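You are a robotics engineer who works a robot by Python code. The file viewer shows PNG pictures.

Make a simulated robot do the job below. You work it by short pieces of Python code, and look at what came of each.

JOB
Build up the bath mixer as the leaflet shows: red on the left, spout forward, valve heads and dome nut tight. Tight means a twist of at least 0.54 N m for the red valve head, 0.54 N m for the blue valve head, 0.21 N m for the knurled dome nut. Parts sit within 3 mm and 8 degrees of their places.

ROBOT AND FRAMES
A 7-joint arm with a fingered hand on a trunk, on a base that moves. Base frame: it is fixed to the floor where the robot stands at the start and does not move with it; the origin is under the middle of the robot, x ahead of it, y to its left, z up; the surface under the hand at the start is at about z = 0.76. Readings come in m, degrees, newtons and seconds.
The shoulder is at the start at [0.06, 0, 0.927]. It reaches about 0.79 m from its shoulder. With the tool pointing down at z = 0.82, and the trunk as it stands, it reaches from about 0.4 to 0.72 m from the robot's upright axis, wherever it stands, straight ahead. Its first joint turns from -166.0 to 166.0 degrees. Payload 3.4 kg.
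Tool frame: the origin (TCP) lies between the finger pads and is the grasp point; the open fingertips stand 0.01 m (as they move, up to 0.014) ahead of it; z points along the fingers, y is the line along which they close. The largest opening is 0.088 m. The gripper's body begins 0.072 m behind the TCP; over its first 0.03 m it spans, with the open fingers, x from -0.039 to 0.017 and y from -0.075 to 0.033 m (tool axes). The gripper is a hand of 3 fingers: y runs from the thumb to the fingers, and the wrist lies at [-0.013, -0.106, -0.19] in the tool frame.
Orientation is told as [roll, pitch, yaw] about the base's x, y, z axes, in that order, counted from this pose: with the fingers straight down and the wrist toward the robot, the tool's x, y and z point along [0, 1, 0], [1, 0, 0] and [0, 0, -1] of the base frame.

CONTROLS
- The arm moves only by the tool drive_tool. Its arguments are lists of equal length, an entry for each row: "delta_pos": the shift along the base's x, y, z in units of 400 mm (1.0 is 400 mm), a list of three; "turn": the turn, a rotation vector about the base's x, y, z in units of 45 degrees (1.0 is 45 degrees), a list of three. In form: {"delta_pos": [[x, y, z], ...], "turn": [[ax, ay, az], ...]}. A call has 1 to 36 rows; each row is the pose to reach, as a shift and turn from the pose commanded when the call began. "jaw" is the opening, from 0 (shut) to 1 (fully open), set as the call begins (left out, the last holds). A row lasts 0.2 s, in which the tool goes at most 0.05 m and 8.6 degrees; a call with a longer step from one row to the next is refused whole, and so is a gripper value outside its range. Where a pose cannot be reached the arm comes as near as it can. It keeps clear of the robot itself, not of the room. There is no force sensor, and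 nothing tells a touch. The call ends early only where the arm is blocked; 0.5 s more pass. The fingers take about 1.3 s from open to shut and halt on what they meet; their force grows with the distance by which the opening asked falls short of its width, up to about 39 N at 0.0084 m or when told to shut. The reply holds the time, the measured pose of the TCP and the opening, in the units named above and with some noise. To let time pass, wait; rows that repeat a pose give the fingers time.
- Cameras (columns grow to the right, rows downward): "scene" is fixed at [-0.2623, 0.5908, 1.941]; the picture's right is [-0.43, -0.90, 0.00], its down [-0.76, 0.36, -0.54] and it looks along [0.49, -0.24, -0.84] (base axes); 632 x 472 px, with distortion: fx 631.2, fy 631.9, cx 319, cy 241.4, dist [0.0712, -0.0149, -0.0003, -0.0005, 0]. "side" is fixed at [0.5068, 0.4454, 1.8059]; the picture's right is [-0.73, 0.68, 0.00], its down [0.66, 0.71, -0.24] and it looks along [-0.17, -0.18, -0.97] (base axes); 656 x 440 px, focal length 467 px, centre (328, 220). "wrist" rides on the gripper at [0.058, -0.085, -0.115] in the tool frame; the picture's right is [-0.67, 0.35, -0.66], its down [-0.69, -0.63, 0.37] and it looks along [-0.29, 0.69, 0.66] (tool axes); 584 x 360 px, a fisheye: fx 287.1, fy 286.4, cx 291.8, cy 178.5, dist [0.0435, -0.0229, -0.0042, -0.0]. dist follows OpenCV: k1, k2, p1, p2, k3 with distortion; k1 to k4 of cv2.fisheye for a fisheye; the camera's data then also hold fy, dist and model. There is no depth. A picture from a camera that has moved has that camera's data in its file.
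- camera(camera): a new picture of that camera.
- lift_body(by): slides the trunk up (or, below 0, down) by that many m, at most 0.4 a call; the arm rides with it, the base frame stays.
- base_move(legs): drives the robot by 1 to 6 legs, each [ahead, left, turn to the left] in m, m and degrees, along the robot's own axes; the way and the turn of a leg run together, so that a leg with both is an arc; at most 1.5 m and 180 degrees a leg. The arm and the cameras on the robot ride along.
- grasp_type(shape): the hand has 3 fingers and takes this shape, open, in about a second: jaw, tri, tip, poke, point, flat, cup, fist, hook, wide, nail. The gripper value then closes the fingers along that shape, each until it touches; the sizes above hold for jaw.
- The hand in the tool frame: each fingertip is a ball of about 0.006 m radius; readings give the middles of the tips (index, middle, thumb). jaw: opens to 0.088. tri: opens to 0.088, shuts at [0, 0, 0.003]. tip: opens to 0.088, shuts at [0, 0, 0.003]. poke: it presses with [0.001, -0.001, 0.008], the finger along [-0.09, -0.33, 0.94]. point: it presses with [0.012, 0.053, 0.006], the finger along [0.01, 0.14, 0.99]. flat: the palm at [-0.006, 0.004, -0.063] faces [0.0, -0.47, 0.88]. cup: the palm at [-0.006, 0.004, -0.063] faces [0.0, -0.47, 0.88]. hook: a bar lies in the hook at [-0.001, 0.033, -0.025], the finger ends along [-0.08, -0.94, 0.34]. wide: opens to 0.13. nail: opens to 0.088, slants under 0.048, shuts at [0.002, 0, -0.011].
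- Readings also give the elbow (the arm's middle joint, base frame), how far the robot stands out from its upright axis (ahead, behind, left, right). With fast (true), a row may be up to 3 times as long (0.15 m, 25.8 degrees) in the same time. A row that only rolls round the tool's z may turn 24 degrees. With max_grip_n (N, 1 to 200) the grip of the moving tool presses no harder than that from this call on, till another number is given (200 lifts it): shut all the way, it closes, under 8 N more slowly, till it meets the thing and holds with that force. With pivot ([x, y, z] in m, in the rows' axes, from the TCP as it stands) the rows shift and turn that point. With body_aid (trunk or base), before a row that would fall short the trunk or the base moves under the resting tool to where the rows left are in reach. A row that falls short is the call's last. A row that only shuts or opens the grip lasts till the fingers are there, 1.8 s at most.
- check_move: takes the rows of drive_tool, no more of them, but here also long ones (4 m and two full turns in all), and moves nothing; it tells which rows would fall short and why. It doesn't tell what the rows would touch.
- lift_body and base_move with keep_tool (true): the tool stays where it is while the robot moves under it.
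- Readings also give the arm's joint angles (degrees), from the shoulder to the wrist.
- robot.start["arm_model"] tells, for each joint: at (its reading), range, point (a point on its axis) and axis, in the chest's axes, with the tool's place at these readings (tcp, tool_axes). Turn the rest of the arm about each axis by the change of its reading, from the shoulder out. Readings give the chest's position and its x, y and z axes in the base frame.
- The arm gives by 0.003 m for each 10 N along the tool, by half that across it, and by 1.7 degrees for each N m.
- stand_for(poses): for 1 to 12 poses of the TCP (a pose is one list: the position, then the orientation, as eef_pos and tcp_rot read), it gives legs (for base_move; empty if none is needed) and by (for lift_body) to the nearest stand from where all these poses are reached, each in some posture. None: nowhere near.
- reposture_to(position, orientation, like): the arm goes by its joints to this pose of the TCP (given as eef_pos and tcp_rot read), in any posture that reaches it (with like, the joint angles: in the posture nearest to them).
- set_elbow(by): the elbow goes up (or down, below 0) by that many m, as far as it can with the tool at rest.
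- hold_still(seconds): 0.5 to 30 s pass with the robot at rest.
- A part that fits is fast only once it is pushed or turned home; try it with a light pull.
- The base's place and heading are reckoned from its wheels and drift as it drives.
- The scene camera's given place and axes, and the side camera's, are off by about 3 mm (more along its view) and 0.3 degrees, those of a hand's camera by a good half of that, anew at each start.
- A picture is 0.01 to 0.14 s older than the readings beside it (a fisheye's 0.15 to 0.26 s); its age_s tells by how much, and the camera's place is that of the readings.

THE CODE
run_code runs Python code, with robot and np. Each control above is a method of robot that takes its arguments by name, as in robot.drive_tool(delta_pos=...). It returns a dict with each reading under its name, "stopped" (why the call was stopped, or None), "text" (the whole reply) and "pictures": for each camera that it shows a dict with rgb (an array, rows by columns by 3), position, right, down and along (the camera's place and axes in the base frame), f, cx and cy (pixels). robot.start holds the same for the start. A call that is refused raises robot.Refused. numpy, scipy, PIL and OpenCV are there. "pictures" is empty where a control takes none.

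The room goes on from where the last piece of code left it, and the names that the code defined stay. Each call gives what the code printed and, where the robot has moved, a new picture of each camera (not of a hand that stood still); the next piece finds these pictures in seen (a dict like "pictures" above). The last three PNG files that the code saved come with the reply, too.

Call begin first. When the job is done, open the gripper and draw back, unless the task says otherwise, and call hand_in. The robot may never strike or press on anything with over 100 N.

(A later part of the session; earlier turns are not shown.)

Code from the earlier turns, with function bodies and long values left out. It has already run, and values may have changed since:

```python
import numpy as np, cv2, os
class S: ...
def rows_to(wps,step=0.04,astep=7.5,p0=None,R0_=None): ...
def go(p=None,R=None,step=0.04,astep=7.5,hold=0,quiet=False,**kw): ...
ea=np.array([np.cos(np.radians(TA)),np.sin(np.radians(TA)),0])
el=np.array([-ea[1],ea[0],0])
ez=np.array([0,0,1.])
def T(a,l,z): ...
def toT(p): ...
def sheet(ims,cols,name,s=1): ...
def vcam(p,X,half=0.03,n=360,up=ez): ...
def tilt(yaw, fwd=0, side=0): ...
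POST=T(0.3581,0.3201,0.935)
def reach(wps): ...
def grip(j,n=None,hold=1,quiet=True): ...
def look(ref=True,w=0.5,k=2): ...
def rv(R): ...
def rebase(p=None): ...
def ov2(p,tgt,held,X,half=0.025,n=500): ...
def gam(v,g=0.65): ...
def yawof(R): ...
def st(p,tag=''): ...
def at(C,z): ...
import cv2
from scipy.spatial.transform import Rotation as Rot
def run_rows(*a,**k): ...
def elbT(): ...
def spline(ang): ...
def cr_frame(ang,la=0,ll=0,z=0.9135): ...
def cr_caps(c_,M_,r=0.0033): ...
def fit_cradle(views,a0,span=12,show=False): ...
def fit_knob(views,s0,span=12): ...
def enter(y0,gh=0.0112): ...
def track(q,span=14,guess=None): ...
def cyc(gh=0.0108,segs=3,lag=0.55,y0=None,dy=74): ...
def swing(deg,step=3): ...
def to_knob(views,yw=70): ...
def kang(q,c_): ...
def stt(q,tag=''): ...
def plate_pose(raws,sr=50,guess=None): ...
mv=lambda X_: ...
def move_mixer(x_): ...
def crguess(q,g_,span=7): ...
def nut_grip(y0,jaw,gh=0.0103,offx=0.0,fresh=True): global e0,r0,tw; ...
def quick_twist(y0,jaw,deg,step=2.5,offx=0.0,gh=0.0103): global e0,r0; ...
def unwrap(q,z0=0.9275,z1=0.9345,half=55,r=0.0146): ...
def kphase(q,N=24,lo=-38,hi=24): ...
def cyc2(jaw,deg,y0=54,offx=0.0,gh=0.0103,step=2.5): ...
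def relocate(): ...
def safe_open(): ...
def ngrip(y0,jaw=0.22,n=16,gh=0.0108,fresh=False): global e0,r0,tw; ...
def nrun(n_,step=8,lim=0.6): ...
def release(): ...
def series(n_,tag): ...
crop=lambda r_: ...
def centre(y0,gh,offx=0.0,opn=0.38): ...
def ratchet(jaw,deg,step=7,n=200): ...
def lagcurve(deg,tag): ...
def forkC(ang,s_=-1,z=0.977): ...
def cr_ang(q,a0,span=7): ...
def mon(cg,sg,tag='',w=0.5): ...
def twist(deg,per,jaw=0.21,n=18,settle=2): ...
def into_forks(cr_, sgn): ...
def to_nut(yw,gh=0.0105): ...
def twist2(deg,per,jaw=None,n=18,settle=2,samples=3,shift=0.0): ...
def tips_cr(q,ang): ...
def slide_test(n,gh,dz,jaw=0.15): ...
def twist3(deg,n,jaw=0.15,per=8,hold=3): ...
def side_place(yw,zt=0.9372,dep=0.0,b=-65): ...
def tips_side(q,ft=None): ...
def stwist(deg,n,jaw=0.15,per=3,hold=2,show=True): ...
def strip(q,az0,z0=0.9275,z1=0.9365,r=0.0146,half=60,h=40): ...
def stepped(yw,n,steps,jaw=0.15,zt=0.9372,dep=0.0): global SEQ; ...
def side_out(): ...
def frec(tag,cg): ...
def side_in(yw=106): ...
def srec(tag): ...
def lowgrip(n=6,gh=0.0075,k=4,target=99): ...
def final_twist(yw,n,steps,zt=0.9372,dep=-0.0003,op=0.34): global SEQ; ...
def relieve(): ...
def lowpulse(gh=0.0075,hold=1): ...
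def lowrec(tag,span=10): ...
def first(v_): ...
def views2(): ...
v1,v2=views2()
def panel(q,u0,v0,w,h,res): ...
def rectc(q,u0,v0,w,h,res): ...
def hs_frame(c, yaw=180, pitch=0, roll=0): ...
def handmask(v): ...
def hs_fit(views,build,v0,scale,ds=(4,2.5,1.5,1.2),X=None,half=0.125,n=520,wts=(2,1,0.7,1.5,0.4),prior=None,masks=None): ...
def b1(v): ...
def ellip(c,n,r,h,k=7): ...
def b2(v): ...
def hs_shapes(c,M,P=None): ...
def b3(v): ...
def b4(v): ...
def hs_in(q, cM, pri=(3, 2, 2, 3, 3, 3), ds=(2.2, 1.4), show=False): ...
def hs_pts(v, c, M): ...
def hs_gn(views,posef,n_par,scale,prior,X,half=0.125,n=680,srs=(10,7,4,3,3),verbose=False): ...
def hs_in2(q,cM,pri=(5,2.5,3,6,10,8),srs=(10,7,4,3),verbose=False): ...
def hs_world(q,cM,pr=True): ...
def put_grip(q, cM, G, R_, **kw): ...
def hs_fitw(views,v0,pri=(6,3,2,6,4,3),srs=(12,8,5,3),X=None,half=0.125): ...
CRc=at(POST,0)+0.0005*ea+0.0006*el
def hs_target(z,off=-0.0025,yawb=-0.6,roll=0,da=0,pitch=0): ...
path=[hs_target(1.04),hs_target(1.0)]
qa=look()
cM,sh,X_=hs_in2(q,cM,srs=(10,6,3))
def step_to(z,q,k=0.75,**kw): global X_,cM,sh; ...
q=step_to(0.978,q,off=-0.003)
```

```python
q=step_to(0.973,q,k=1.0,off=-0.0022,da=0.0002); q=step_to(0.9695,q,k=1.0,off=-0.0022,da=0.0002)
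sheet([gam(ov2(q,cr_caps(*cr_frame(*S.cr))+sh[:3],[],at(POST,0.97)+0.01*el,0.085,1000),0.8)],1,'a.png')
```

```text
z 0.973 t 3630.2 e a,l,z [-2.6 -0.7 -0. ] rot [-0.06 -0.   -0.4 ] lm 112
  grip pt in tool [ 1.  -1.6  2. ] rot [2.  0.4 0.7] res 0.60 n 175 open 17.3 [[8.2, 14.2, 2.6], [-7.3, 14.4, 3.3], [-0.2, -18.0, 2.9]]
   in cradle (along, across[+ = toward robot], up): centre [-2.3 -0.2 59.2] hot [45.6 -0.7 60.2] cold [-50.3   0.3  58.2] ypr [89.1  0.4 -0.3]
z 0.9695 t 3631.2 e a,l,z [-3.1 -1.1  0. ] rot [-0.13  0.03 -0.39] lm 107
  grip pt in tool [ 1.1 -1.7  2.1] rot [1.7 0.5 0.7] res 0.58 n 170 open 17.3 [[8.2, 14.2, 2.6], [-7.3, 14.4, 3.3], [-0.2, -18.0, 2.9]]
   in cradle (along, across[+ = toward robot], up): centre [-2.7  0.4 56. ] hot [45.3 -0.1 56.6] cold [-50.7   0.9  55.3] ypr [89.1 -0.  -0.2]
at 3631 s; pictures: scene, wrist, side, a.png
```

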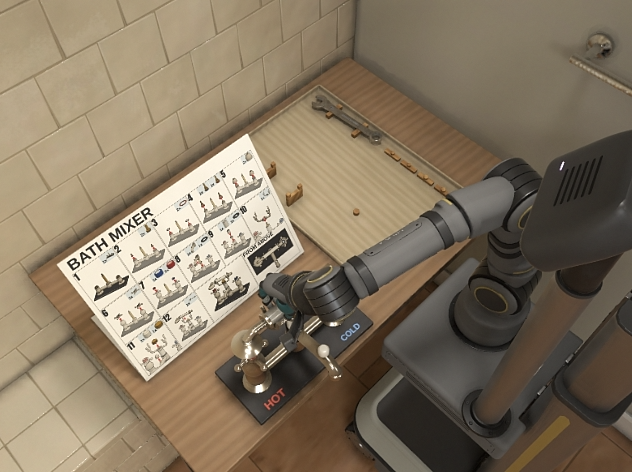

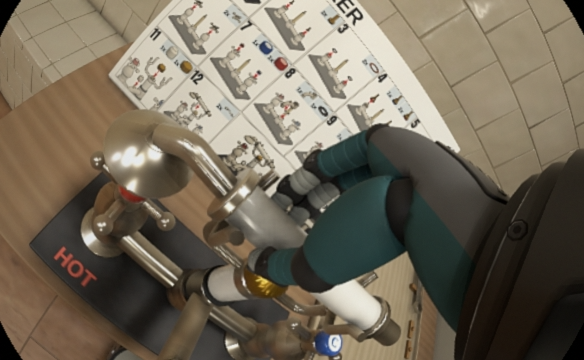

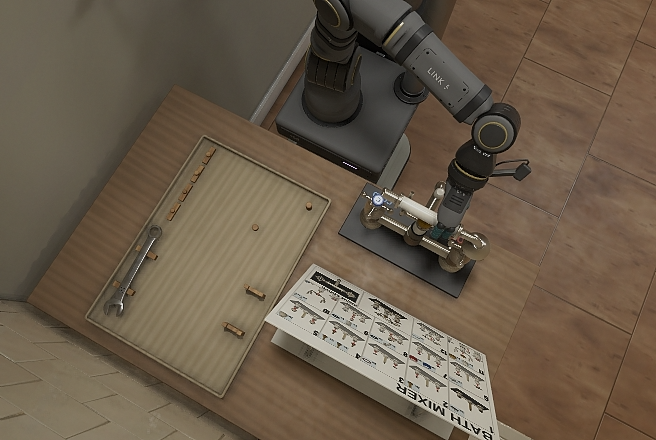

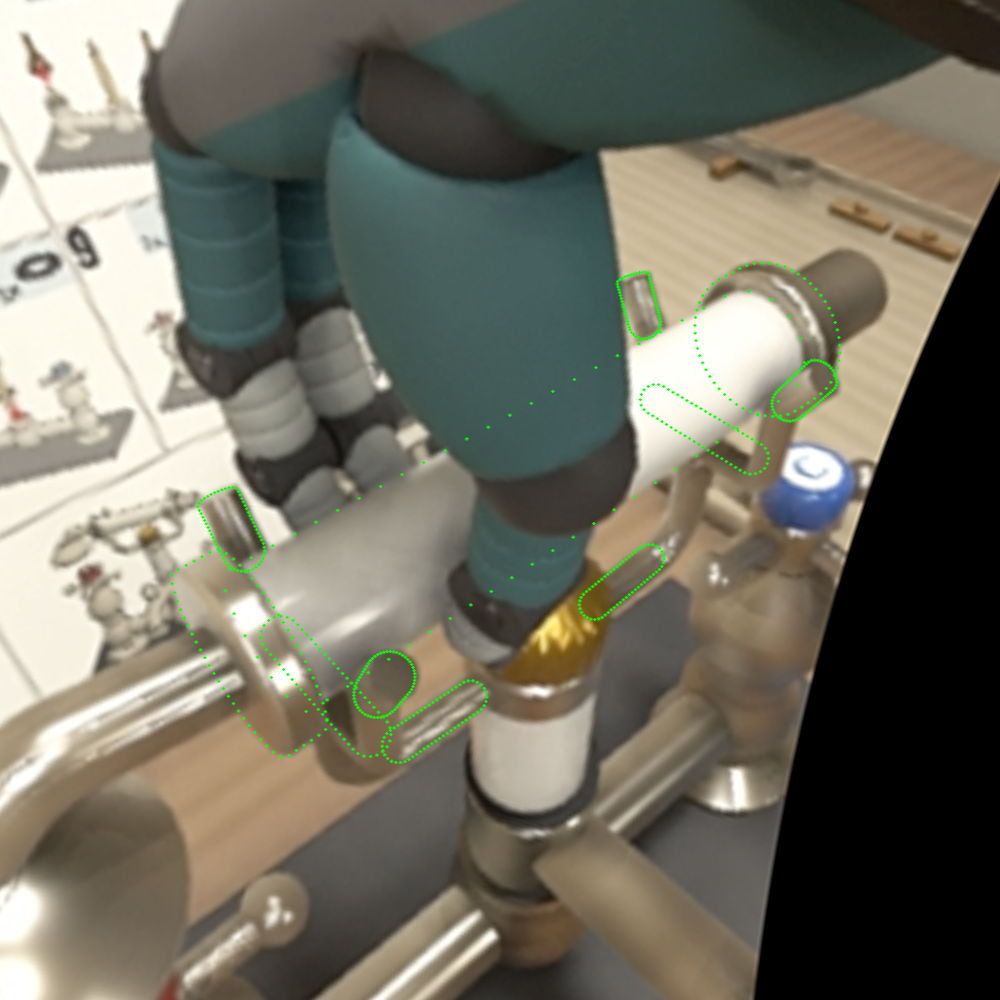

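```python
q=step_to(0.9675,q,k=1.0,off=-0.0004,da=0.0003)
print('cradle',cr_ang(q,S.cr[0],4))
sheet([gam(ov2(q,cr_caps(*cr_frame(*S.cr))+sh[:3],[],at(POST,0.97)+0.01*el,0.085,1000),0.8)],1,'a.png')
```

```text
z 0.9675 t 3632.7 e a,l,z [-3.5 -0.4  2.9] rot [ 0.01 -0.3  -0.42] lm 110
  grip pt in tool [ 0.2 -2.3  2.2] rot [ 2.8  3.2 -0.2] res 0.66 n 118 open 17.2 [[6.9, 10.9, 1.2], [-6.9, 11.1, 1.9], [0.0, -15.5, 1.5]]
   in cradle (along, across[+ = toward robot], up): centre [-0.7  0.3 55.3] hot [47.2  0.5 58.3] cold [-48.6  -0.   52.3] ypr [90.   2.8  0.7]
cradle (np.float64(0.18108831144247173), np.float64(0.5115550160408021))
at 3633 s; pictures: scene, wrist, side, a.png
```

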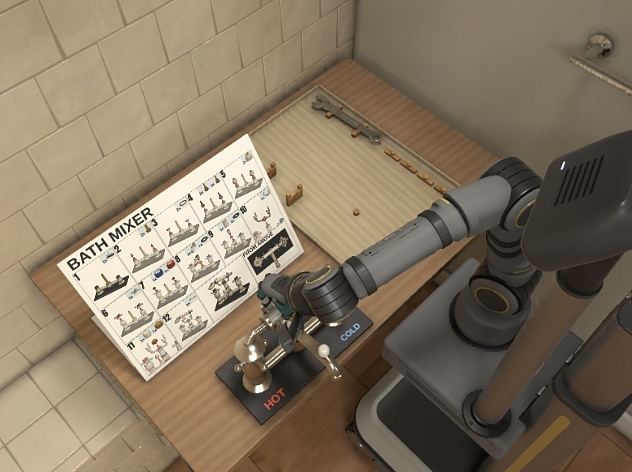

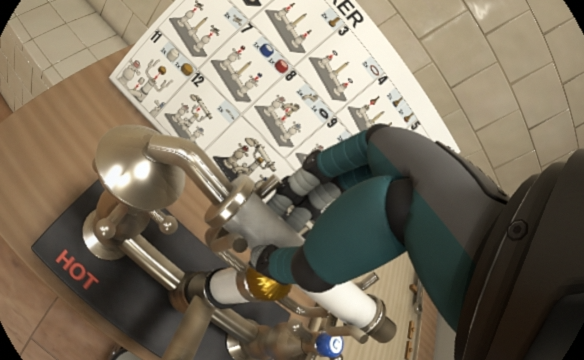

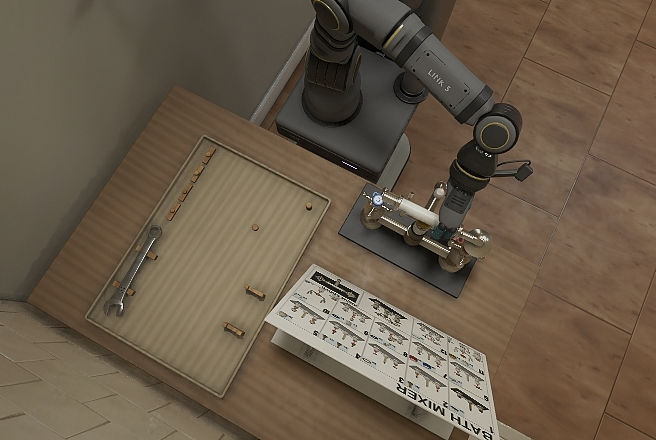

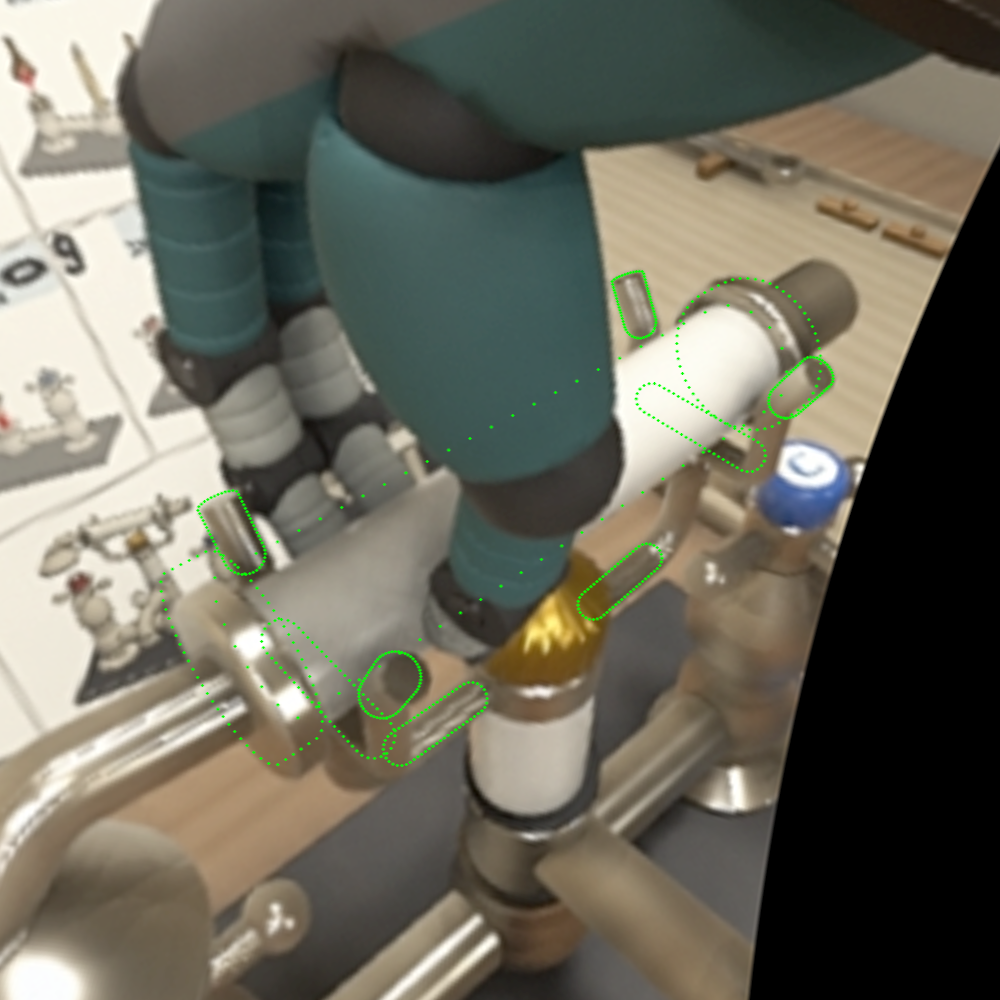

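```python
grip(0.40,hold=4); q=look(); st(q); print((np.array(S.last['fingertips'])*1000).round(1).tolist())
hv,sh,X_=hs_fitw([q],[0.3417,0.3215,0.9645,90,0,0],pri=(5,5,5,6,3,3),srs=(14,10,7,4,3))
sheet([gam(ov2(q,cr_caps(*cr_frame(*S.cr))+sh,[],at(POST,0.965)+0.025*el,0.12,1100),0.8)],1,'a.png')
```

```text
yaw 18.9 e [-3.44 -1.08 -0.45] rot [-0.08 -0.22 -0.4 ] bottom z 958.7 open 0.036 lm 108
[[7.0, 23.9, 3.9], [-7.2, 24.0, 3.3], [-1.3, -23.6, 1.9]]
  handset [340.8 319.6 966.8] yaw 91.8 pitch 1.1 roll 1.8 res 0.94 n 151
at 3635 s; pictures: scene, wrist, side, a.png
```

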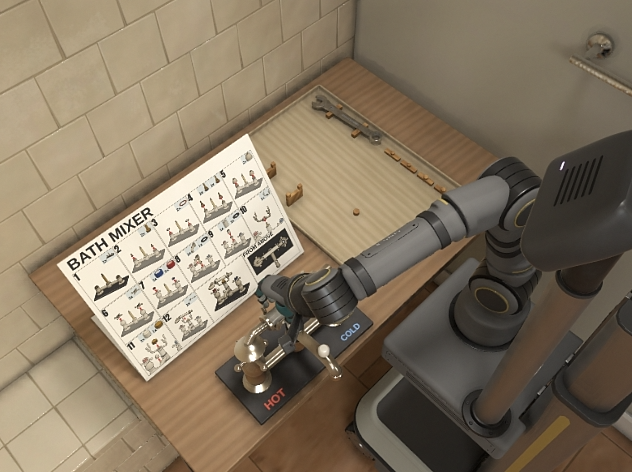

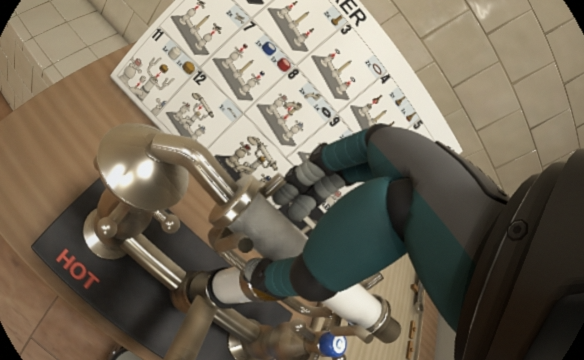

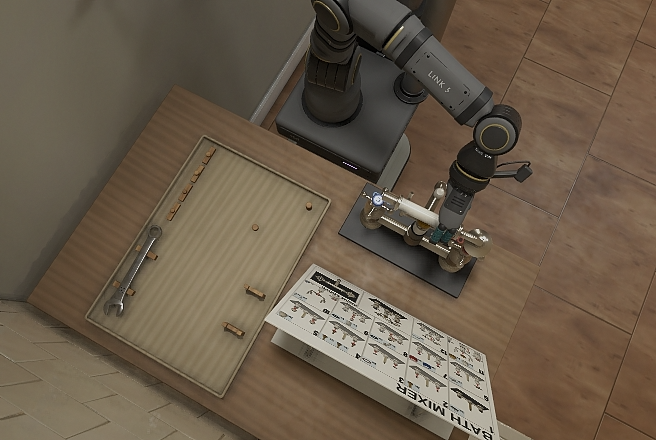

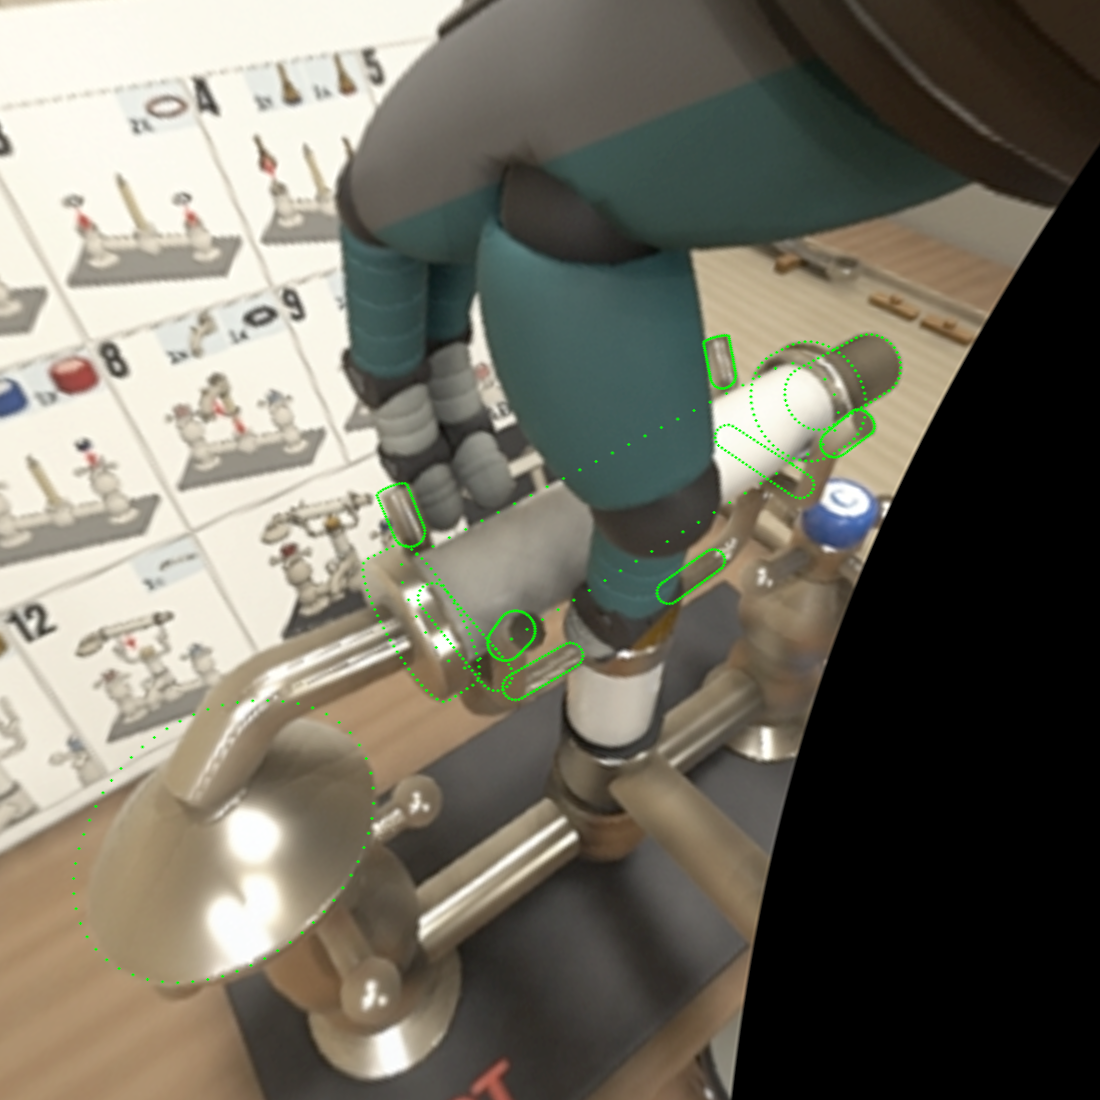

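```python
rebase(q)
go(S.p+0.008*ez-0.002*el,S.R,step=0.004,quiet=True); go(at(S.p,1.02),S.R,step=0.012,quiet=True)
wps=[(at(POST,1.025)+0.03*el+0.02*ea,tilt(18)),(at(POST,1.025)+0.02*el,tilt(45)),(at(POST,1.025)+0.0*el+0.01*ea,tilt(75)),(at(POST,1.025)+0.04*el+0.02*ea,tilt(105)),(at(POST,1.025)-0.03*el+0.03*ea,tilt(40))]
r=reach(wps); print(r[0]); assert r[0]
FV=[]
for w_ in wps:
    go(*w_,quiet=True,step=0.025); FV.append(look(w=0.8)); print(FV[-1]['nlm'],S.last['joint angles'])
sheet([gam(vcam(q,at(POST,0.955)+0.02*el,0.125,520),0.8) for q in FV],3,'a.png')
```

```text
True
129 [-11.0, 10.1, 64.1, 85.2, -45.0, 81.7, 77.8]
90 [-2.0, -12.5, 53.5, 98.1, -9.7, 57.8, 33.8]
43 [-15.1, -13.5, 29.3, 103.1, 16.4, 52.9, -16.3]
29 [-19.2, 3.0, 27.3, 88.2, 24.6, 61.9, -46.6]
126 [-7.3, -16.7, 39.4, 103.6, -6.2, 56.2, 29.0]
at 3648 s; pictures: scene, wrist, side, a.png
```

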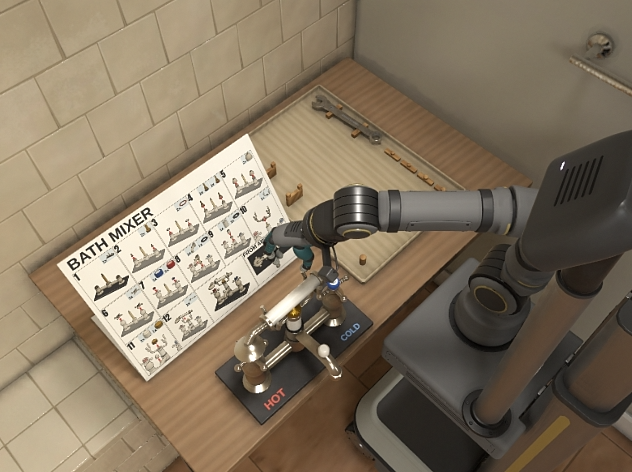

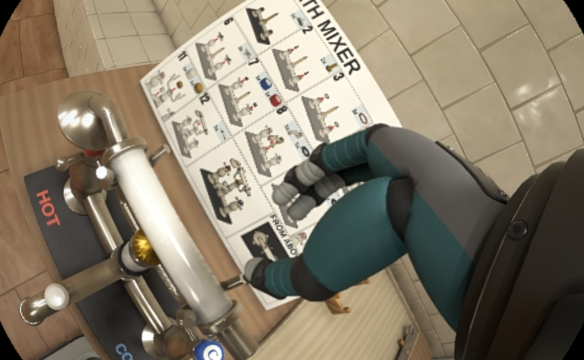

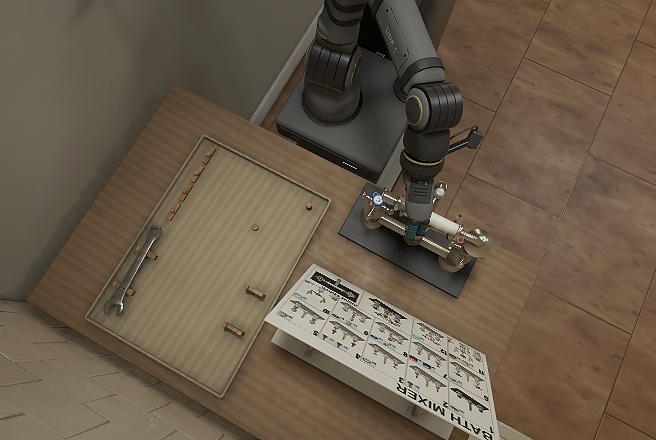

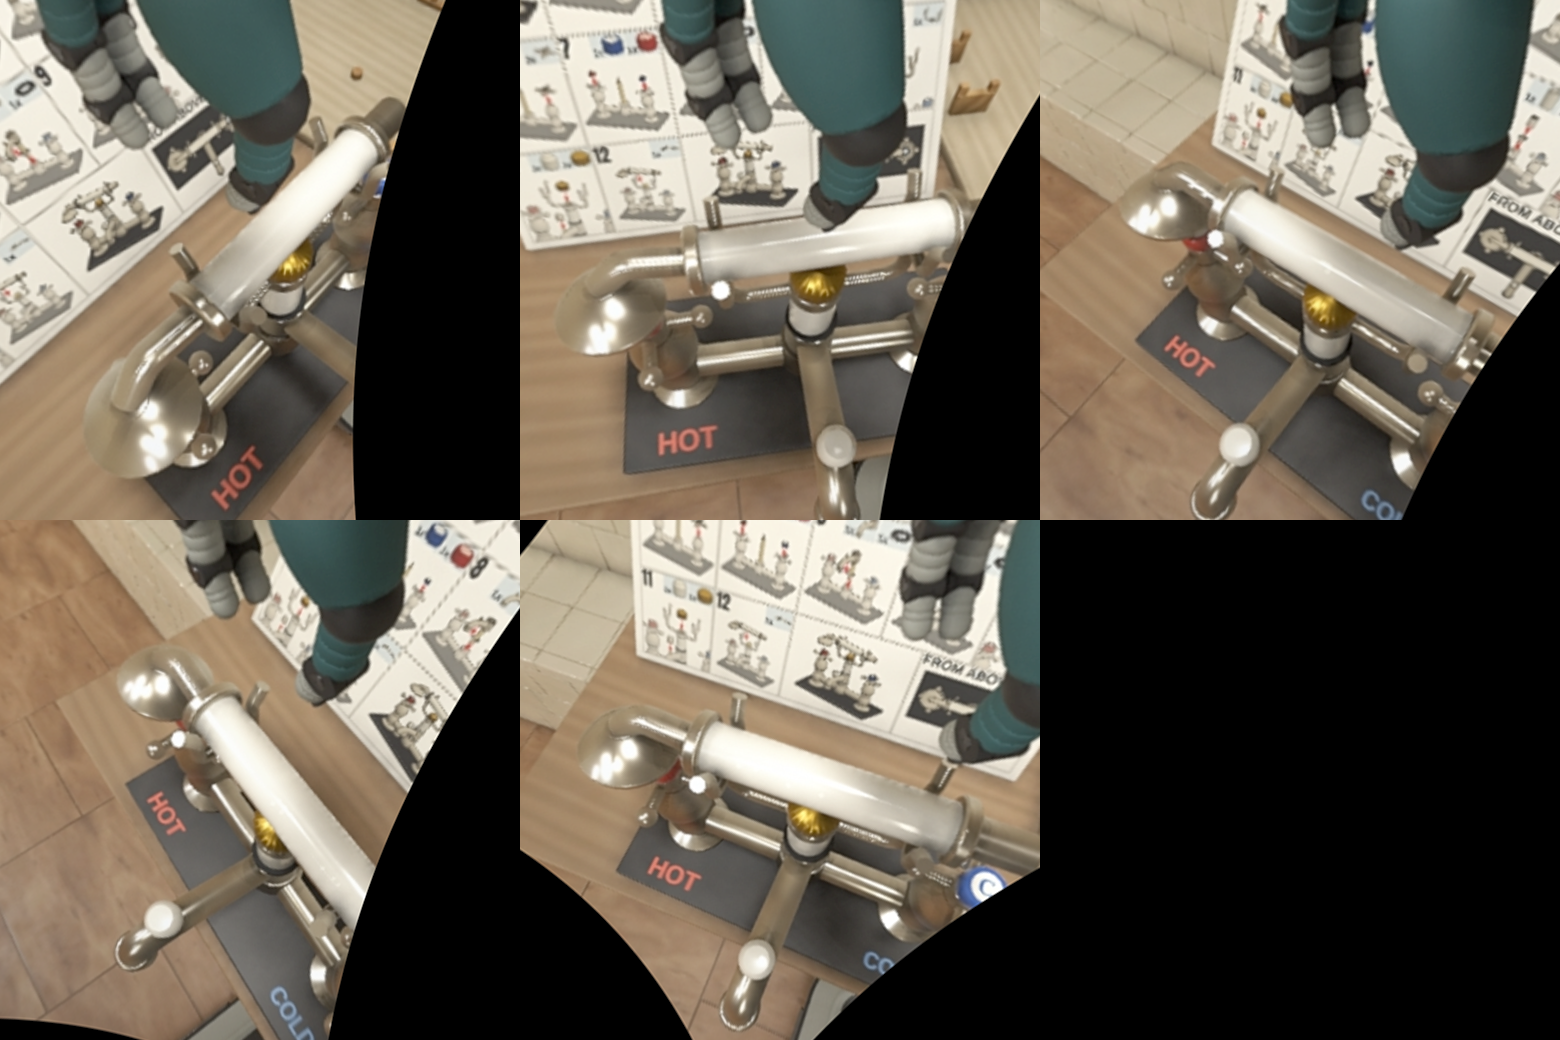

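```python
hv,sh,X_=hs_fitw(FV,[0.3405,0.321,0.9655,91.5,0,2],pri=(5,5,5,6,3,3),srs=(12,9,6,4,3,3))
print('post',(toT(POST)*1000).round(1)[:2],'MA',round(S.MA,2))
for q_ in FV: print('cr',np.round(cr_ang(q_,0,4),2))
cr2=fit_cradle(FV,0,3); sa2,kc_=fit_knob(FV[1:],-2.2,4)
sheet([gam(ov2(q,sh+cr_caps(*cr_frame(*cr2))[2:4]+cr_caps(*cr_frame(*cr2))[6:8],[],at(POST,0.958)+0.025*el,0.115,760),0.8) for q in (FV[0],FV[1],FV[3],FV[4])],2,'a.png')
```

```text
handset [341.9 319.7 966.9] yaw 90.7 pitch -0.3 roll 11.1 res 0.70 n 877
post [341.2 321.4] MA -1.29
cr [-0.25  0.4 ]
cr [-0.25  0.54]
cr [0.5  0.46]
cr [-0.25  0.35]
cr [0.  0.5]
cradle ang 0.4 lean a 0.3 l 0.4 score 0.45
spout ang -2.0 r 80.2 knob z 881.7 score 0.72
at 3648 s; pictures: a.png
```

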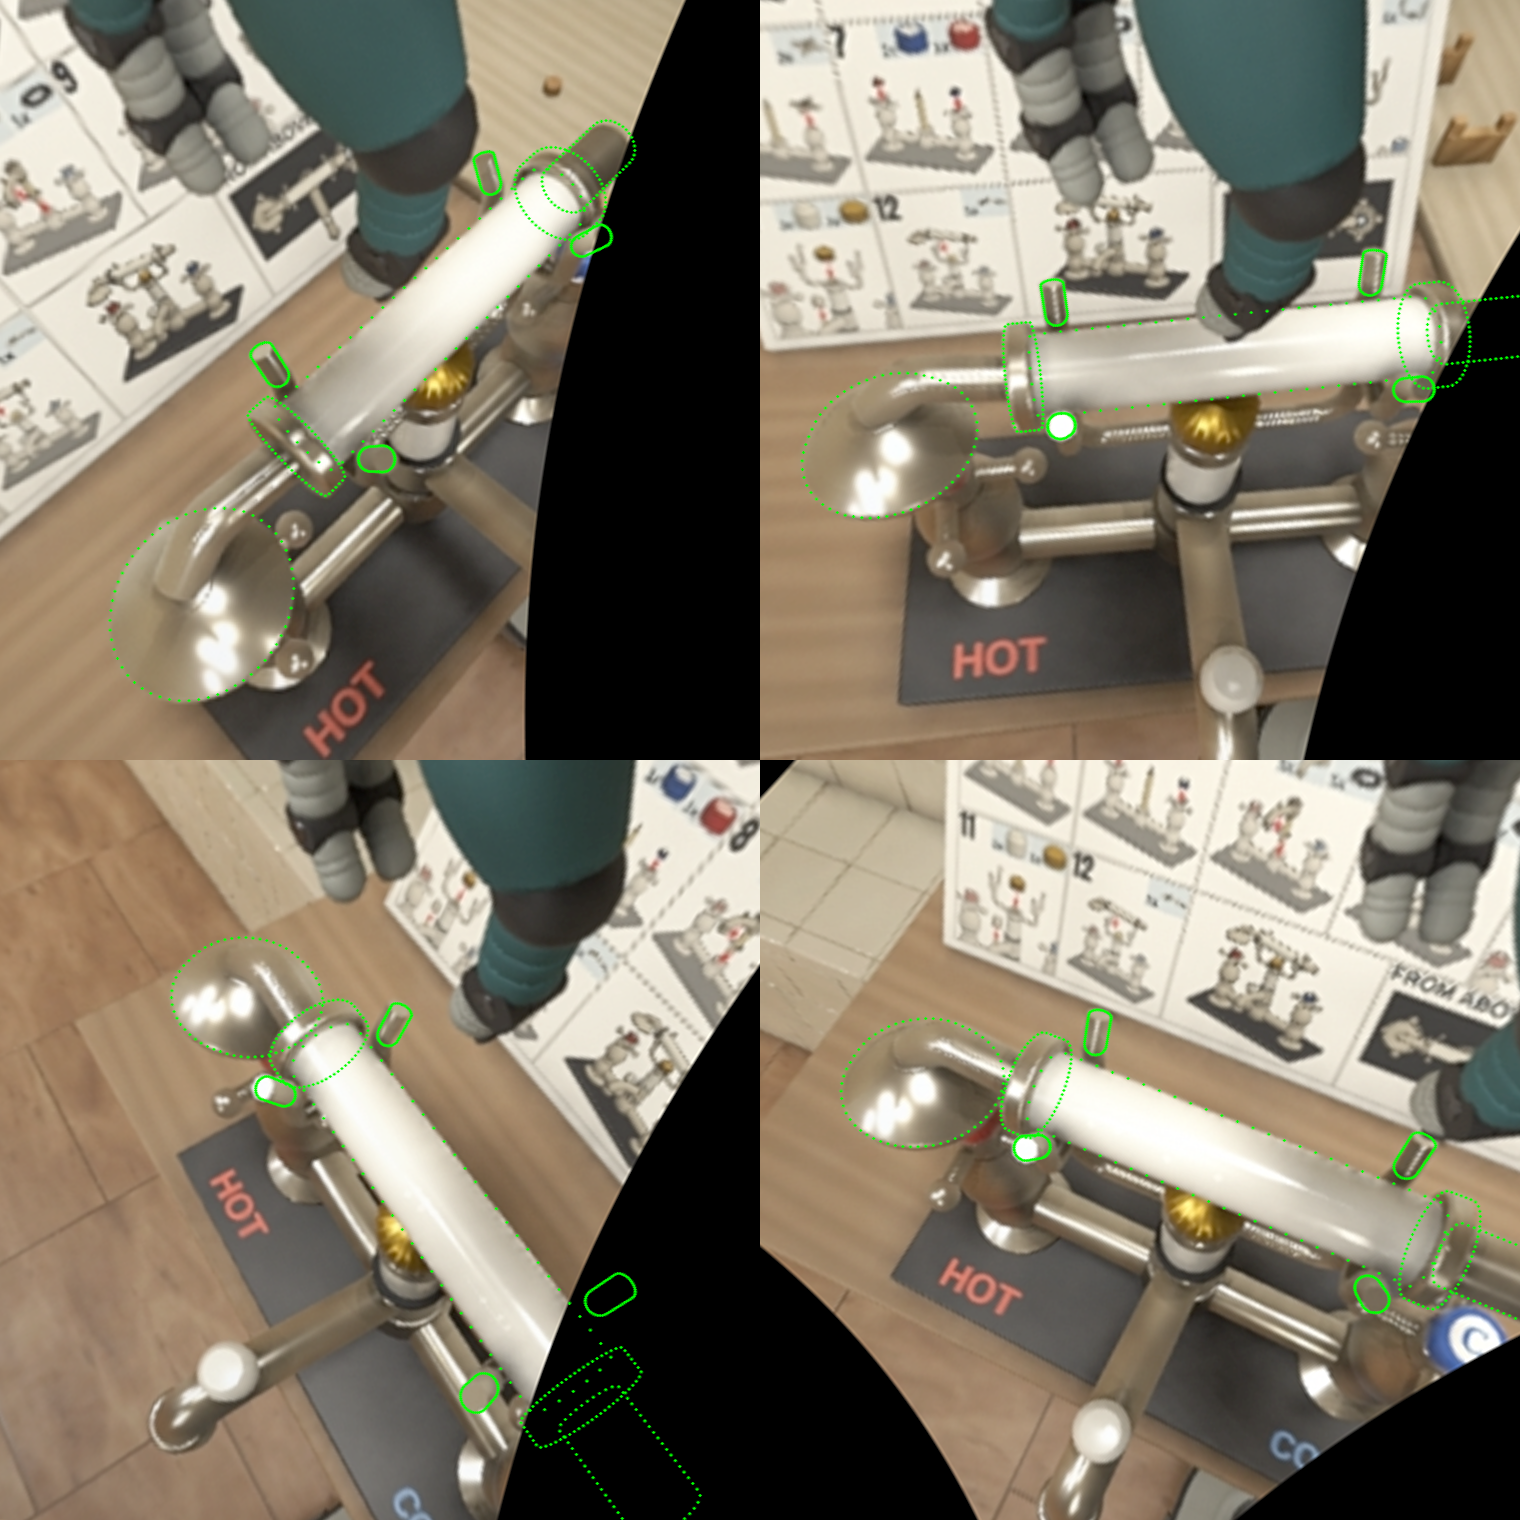

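```python
w1,w2=views2()
def prong_shift(qa,qb,cr0):
    # angle change of each prong tip between two pictures from like places
    cc,CM=cr_frame(*cr0); out=[]; ims=[]
    for su in (1,-1):
        for sw in (1,-1):
            X=cc+CM@np.array([su*0.0478,sw*0.0215,0.064])
            A=vcam(qa,X,0.008,128); B=vcam(qb,X,0.008,128); a_=A['rgb'].astype(np.float32); b_=B['rgb'].astype(np.float32); ims+= [A['rgb'],B['rgb']]
            if min(a_.min(),b_.min())<1: out.append(None); continue
            m=cv2.matchTemplate(b_,a_[30:98,30:98],cv2.TM_CCOEFF_NORMED); _,mx,_,loc=cv2.minMaxLoc(m); d=(np.array(loc)-30)*0.016/128
            t=np.cross(ez,X-cc); tv=np.array([t@B['right'],t@B['down']]); out.append((round(float(np.degrees(d@tv/(tv@tv))),2),(d*1000).round(2).tolist(),round(mx,2)))
    return out,ims
ims=[]
for a_,b_ in ((v1,w1),(v2,w2)):
    o_,i_=prong_shift(a_,b_,(-0.3,0.6,0.8)); print(o_); ims+=i_
sheet(ims,8,'a.png',s=1.5)
print('phase before',np.round(kphase(v1),3),np.round(kphase(v2),3),'after',np.round(kphase(w1),3),np.round(kphase(w2),3))
sheet([gam(vcam(q_,at(POST,0.935),0.02,400),0.8) for q_ in (v1,w1,v2,w2)],4,'b.png')
```

```text
[(1.7, [0.38, 1.38], 0.98), (1.07, [-0.5, 0.75], 0.95), (1.21, [0.12, -1.0], 0.81), (-5.82, [3.75, 3.12], 0.72)]
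[(1.62, [-0.25, 1.25], 0.98), (0.71, [-0.5, 0.38], 0.91), (-0.84, [3.75, 1.63], 0.41), (0.75, [0.0, -0.75], 0.97)]
phase before [ 1.433  0.011 19.   ] [ 5.112  0.017 23.   ] after [-5.849  0.011 23.   ] [-7.28   0.011 24.   ]
at 3651 s; pictures: scene, wrist, side, a.png, b.png
```

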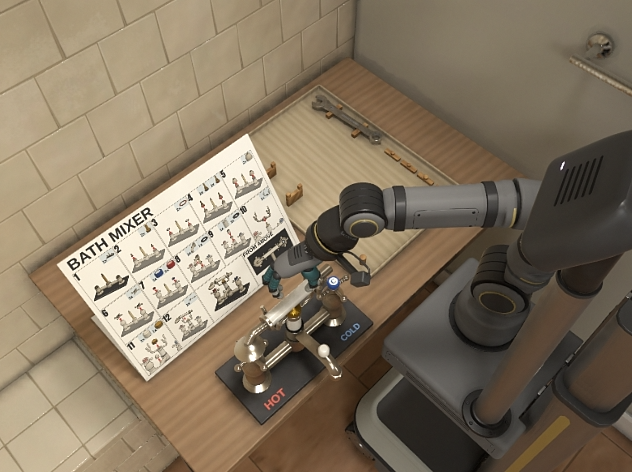

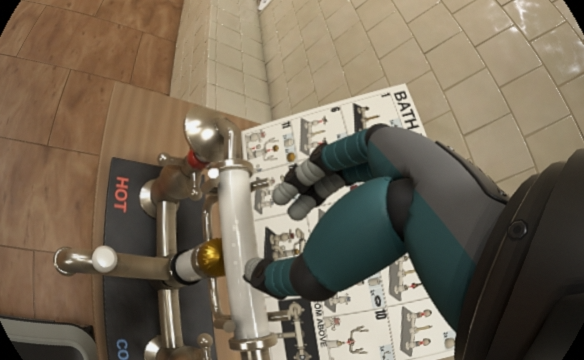

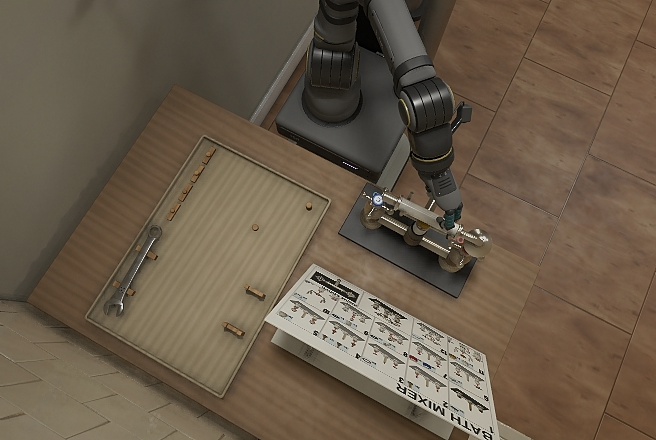

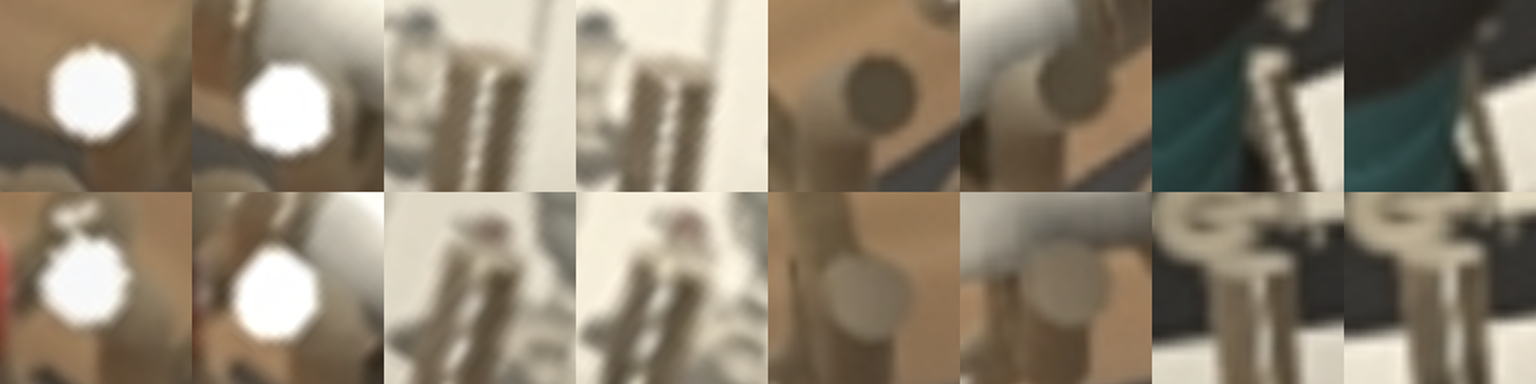

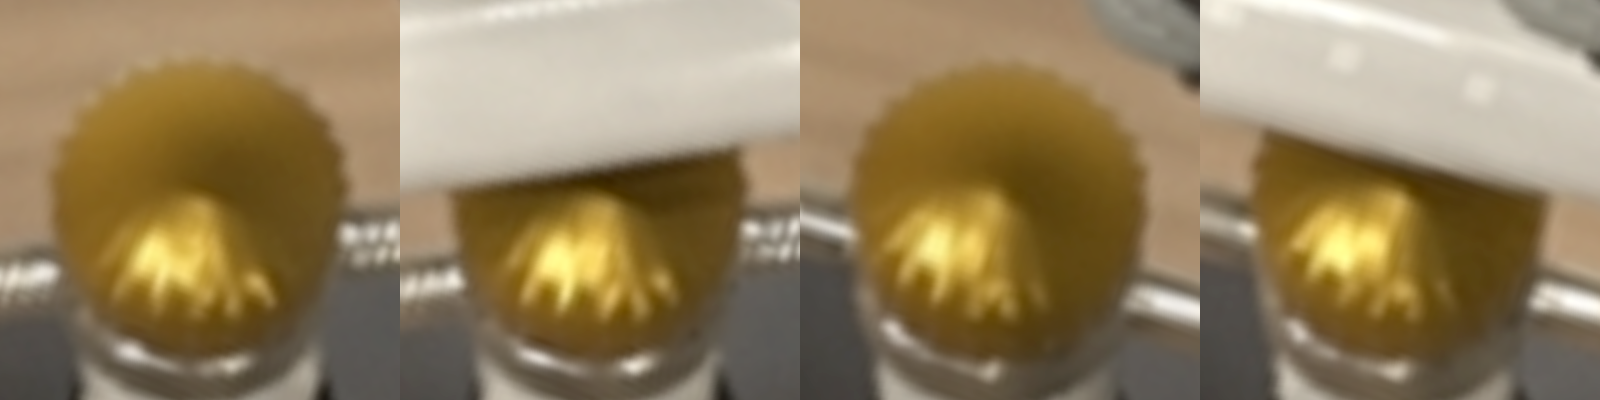

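```python
hv_cr=hv.copy(); S.cr=(0.8,0.4,0.6)
hc,hM=hs_frame(T(*hv[:3]),*hv[3:6]); S.gx=0.0275
Rg=tilt(18.7+hv[3]-90,-5); Pg=hc+hM[:,0]*S.gx-Rg@np.array([0,0,-0.0002])
print(reach([(Pg+0.05*ez,Rg),(Pg,Rg)])[0])
grip(0.44,n=200)
go(Pg+0.05*ez-0.003*el,Rg,step=0.025,quiet=True); q=look(); rebase(q)
go(Pg+0.022*ez-0.003*el,Rg,step=0.012,quiet=True); q=look(); st(q); rebase(q)
go(Pg+0.008*ez-0.002*el,Rg,step=0.007,quiet=True); q=look(); st(q); rebase(q)
go(Pg-0.0005*el,Rg,step=0.004,quiet=True); q=look(); st(q)
cM0=(q['tool'][1].T@(hc-q['tool'][0]),q['tool'][1].T@hM); print('pred',((cM0[0]+cM0[1][:,0]*S.gx)*1000).round(1)); cM,sh,X_=hs_in2(q,cM0,srs=(6,4,3))
sheet([gam(ov2(q,cr_caps(*cr_frame(*S.cr))+sh,[],at(POST,0.965)+0.025*el,0.11,1000),0.8)],1,'a.png')
```

```text
True
 yaw 19.4 e [ 0.3   0.27 -0.18] rot [-0.13  0.08  0.15] bottom z 977.9 open 0.0389 lm 112
 yaw 19.4 e [-0.09  0.41  1.27] rot [ 0.27 -0.16  0.14] bottom z 965.3 open 0.0389 lm 108
 yaw 19.4 e [-0.37  0.05 -0.7 ] rot [-0.22 -0.03 -0.38] bottom z 955.4 open 0.0389 lm 107
pred [ 0.3  0.3 -0.9]
  grip pt in tool [0.5 0.8 0.9] rot [ 6.7 -0.  -0.5] res 0.59 n 164 open 38.9 [[7.3, 25.6, 3.5], [-7.5, 25.1, 3.0], [-0.2, -26.1, 1.7]]
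at 3659 s; pictures: scene, wrist, side, a.png
```

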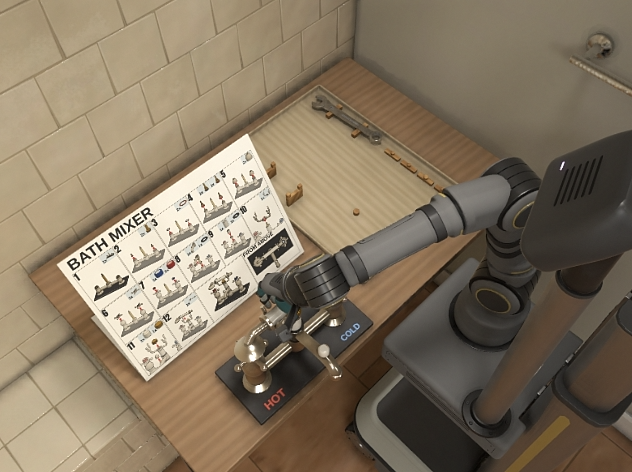

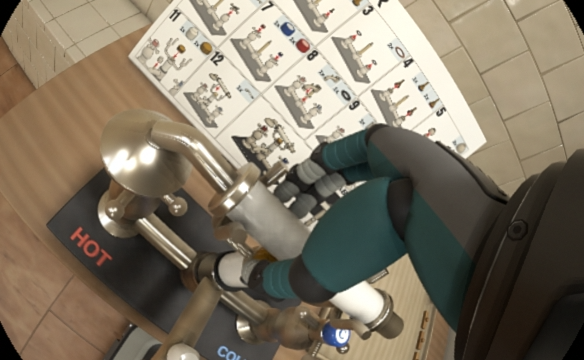

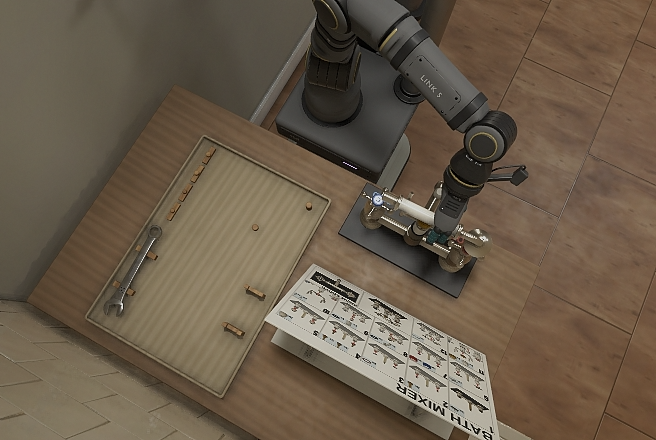

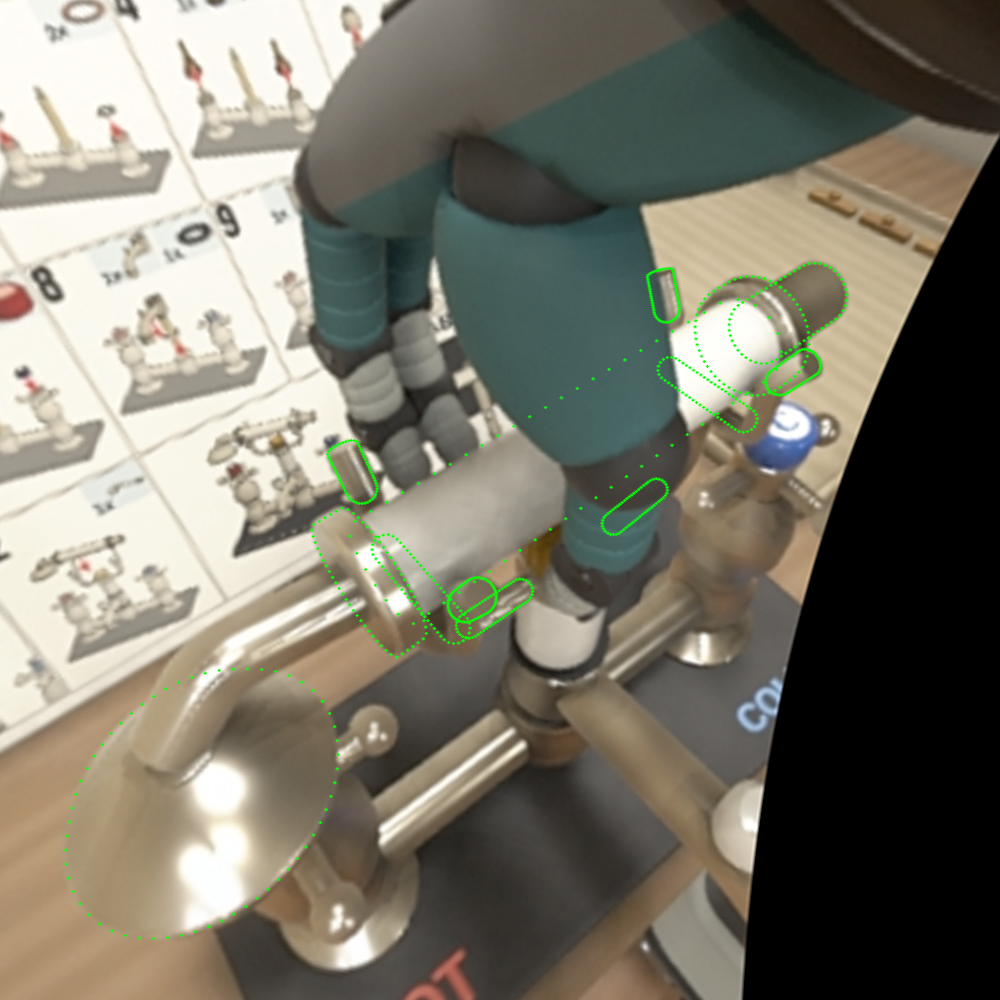

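```python
go(S.p-0.0011*ez+0.0012*ea,S.R,quiet=True); q=look(); st(q)
g_=cM[0]+cM[1][:,0]*S.gx
cM,sh,X_=hs_in2(q,(cM[0]+np.array([0,-0.0012,-0.0011]),cM[1]),srs=(8,5,3))
grip(0.19,n=18,hold=4); q=look(); st(q); cM,sh,X_=hs_in2(q,cM,srs=(12,8,5,3)); hs_world(q,cM)
go(S.p+0.004*ez,S.R,step=0.002,quiet=True)
for k in range(3):
    q=look(w=[0.5,2,2][k]); print(S.last['time_s'],end=''); cM,sh,X_=hs_in2(q,cM,srs=(10,6,3))
hs_world(q,cM); st(q); print(cr_ang(q,0.5,4))
sheet([gam(ov2(q,cr_caps(*cr_frame(*S.cr))+sh,[],at(POST,0.965)+0.025*el,0.11,1000),0.8)],1,'a.png')
```

```text
yaw 19.4 e [-0.56 -0.48 -1.02] rot [-0.22 -0.03 -0.37] bottom z 953.9 open 0.0389 lm 104
  grip pt in tool [ 0.9 -0.2 -0.5] rot [ 6.7  0.  -0.5] res 0.58 n 165 open 38.9 [[7.3, 25.6, 3.5], [-7.5, 25.1, 3.0], [-0.2, -26.1, 1.7]]
 yaw 19.4 e [-0.67  0.07 -1.22] rot [-0.22 -0.07 -0.36] bottom z 953.7 open 0.0173 lm 106
  grip pt in tool [ 0.8 -0.  -1.2] rot [10.2 -0.7  0.6] res 0.59 n 167 open 17.3 [[6.7, 14.4, 2.9], [-7.2, 13.6, 3.1], [-0.2, -16.5, 1.9]]
  world: centre [342.1 320.3 965.9] grip [342.2 347.8 965.4] yaw 89.8 pitch -1.1 roll 15.2
3665.0  grip pt in tool [ 1.   0.1 -1.7] rot [10.7 -3.5  0.2] res 0.47 n 158 open 16.1 [[7.2, 12.7, 3.3], [-7.2, 13.6, 3.1], [-0.4, -16.1, 2.1]]
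3667.0  grip pt in tool [ 1.  -0.4 -1.2] rot [10.4 -3.3  0.2] res 0.57 n 163 open 17.0 [[7.8, 13.7, 3.1], [-7.2, 13.6, 3.1], [0.9, -15.9, 1.9]]
3669.1  grip pt in tool [-0.3 -1.2 -0.6] rot [ 9.3 -3.1 -2.4] res 0.82 n 126 open 17.0 [[7.9, 13.6, 3.7], [-7.1, 14.5, 3.2], [0.0, -17.6, 3.3]]
  world: centre [342.9 318.8 969.6] grip [341.4 346.3 968.2] yaw 93.2 pitch -2.9 roll 14.4
 yaw 19.4 e [-0.11 -0.22 -1.87] rot [-0.23 -0.05 -0.37] bottom z 957.1 open 0.017 lm 108
(np.float64(0.75), np.float64(0.42768315076828006))
at 3669 s; pictures: scene, wrist, side, a.png
```

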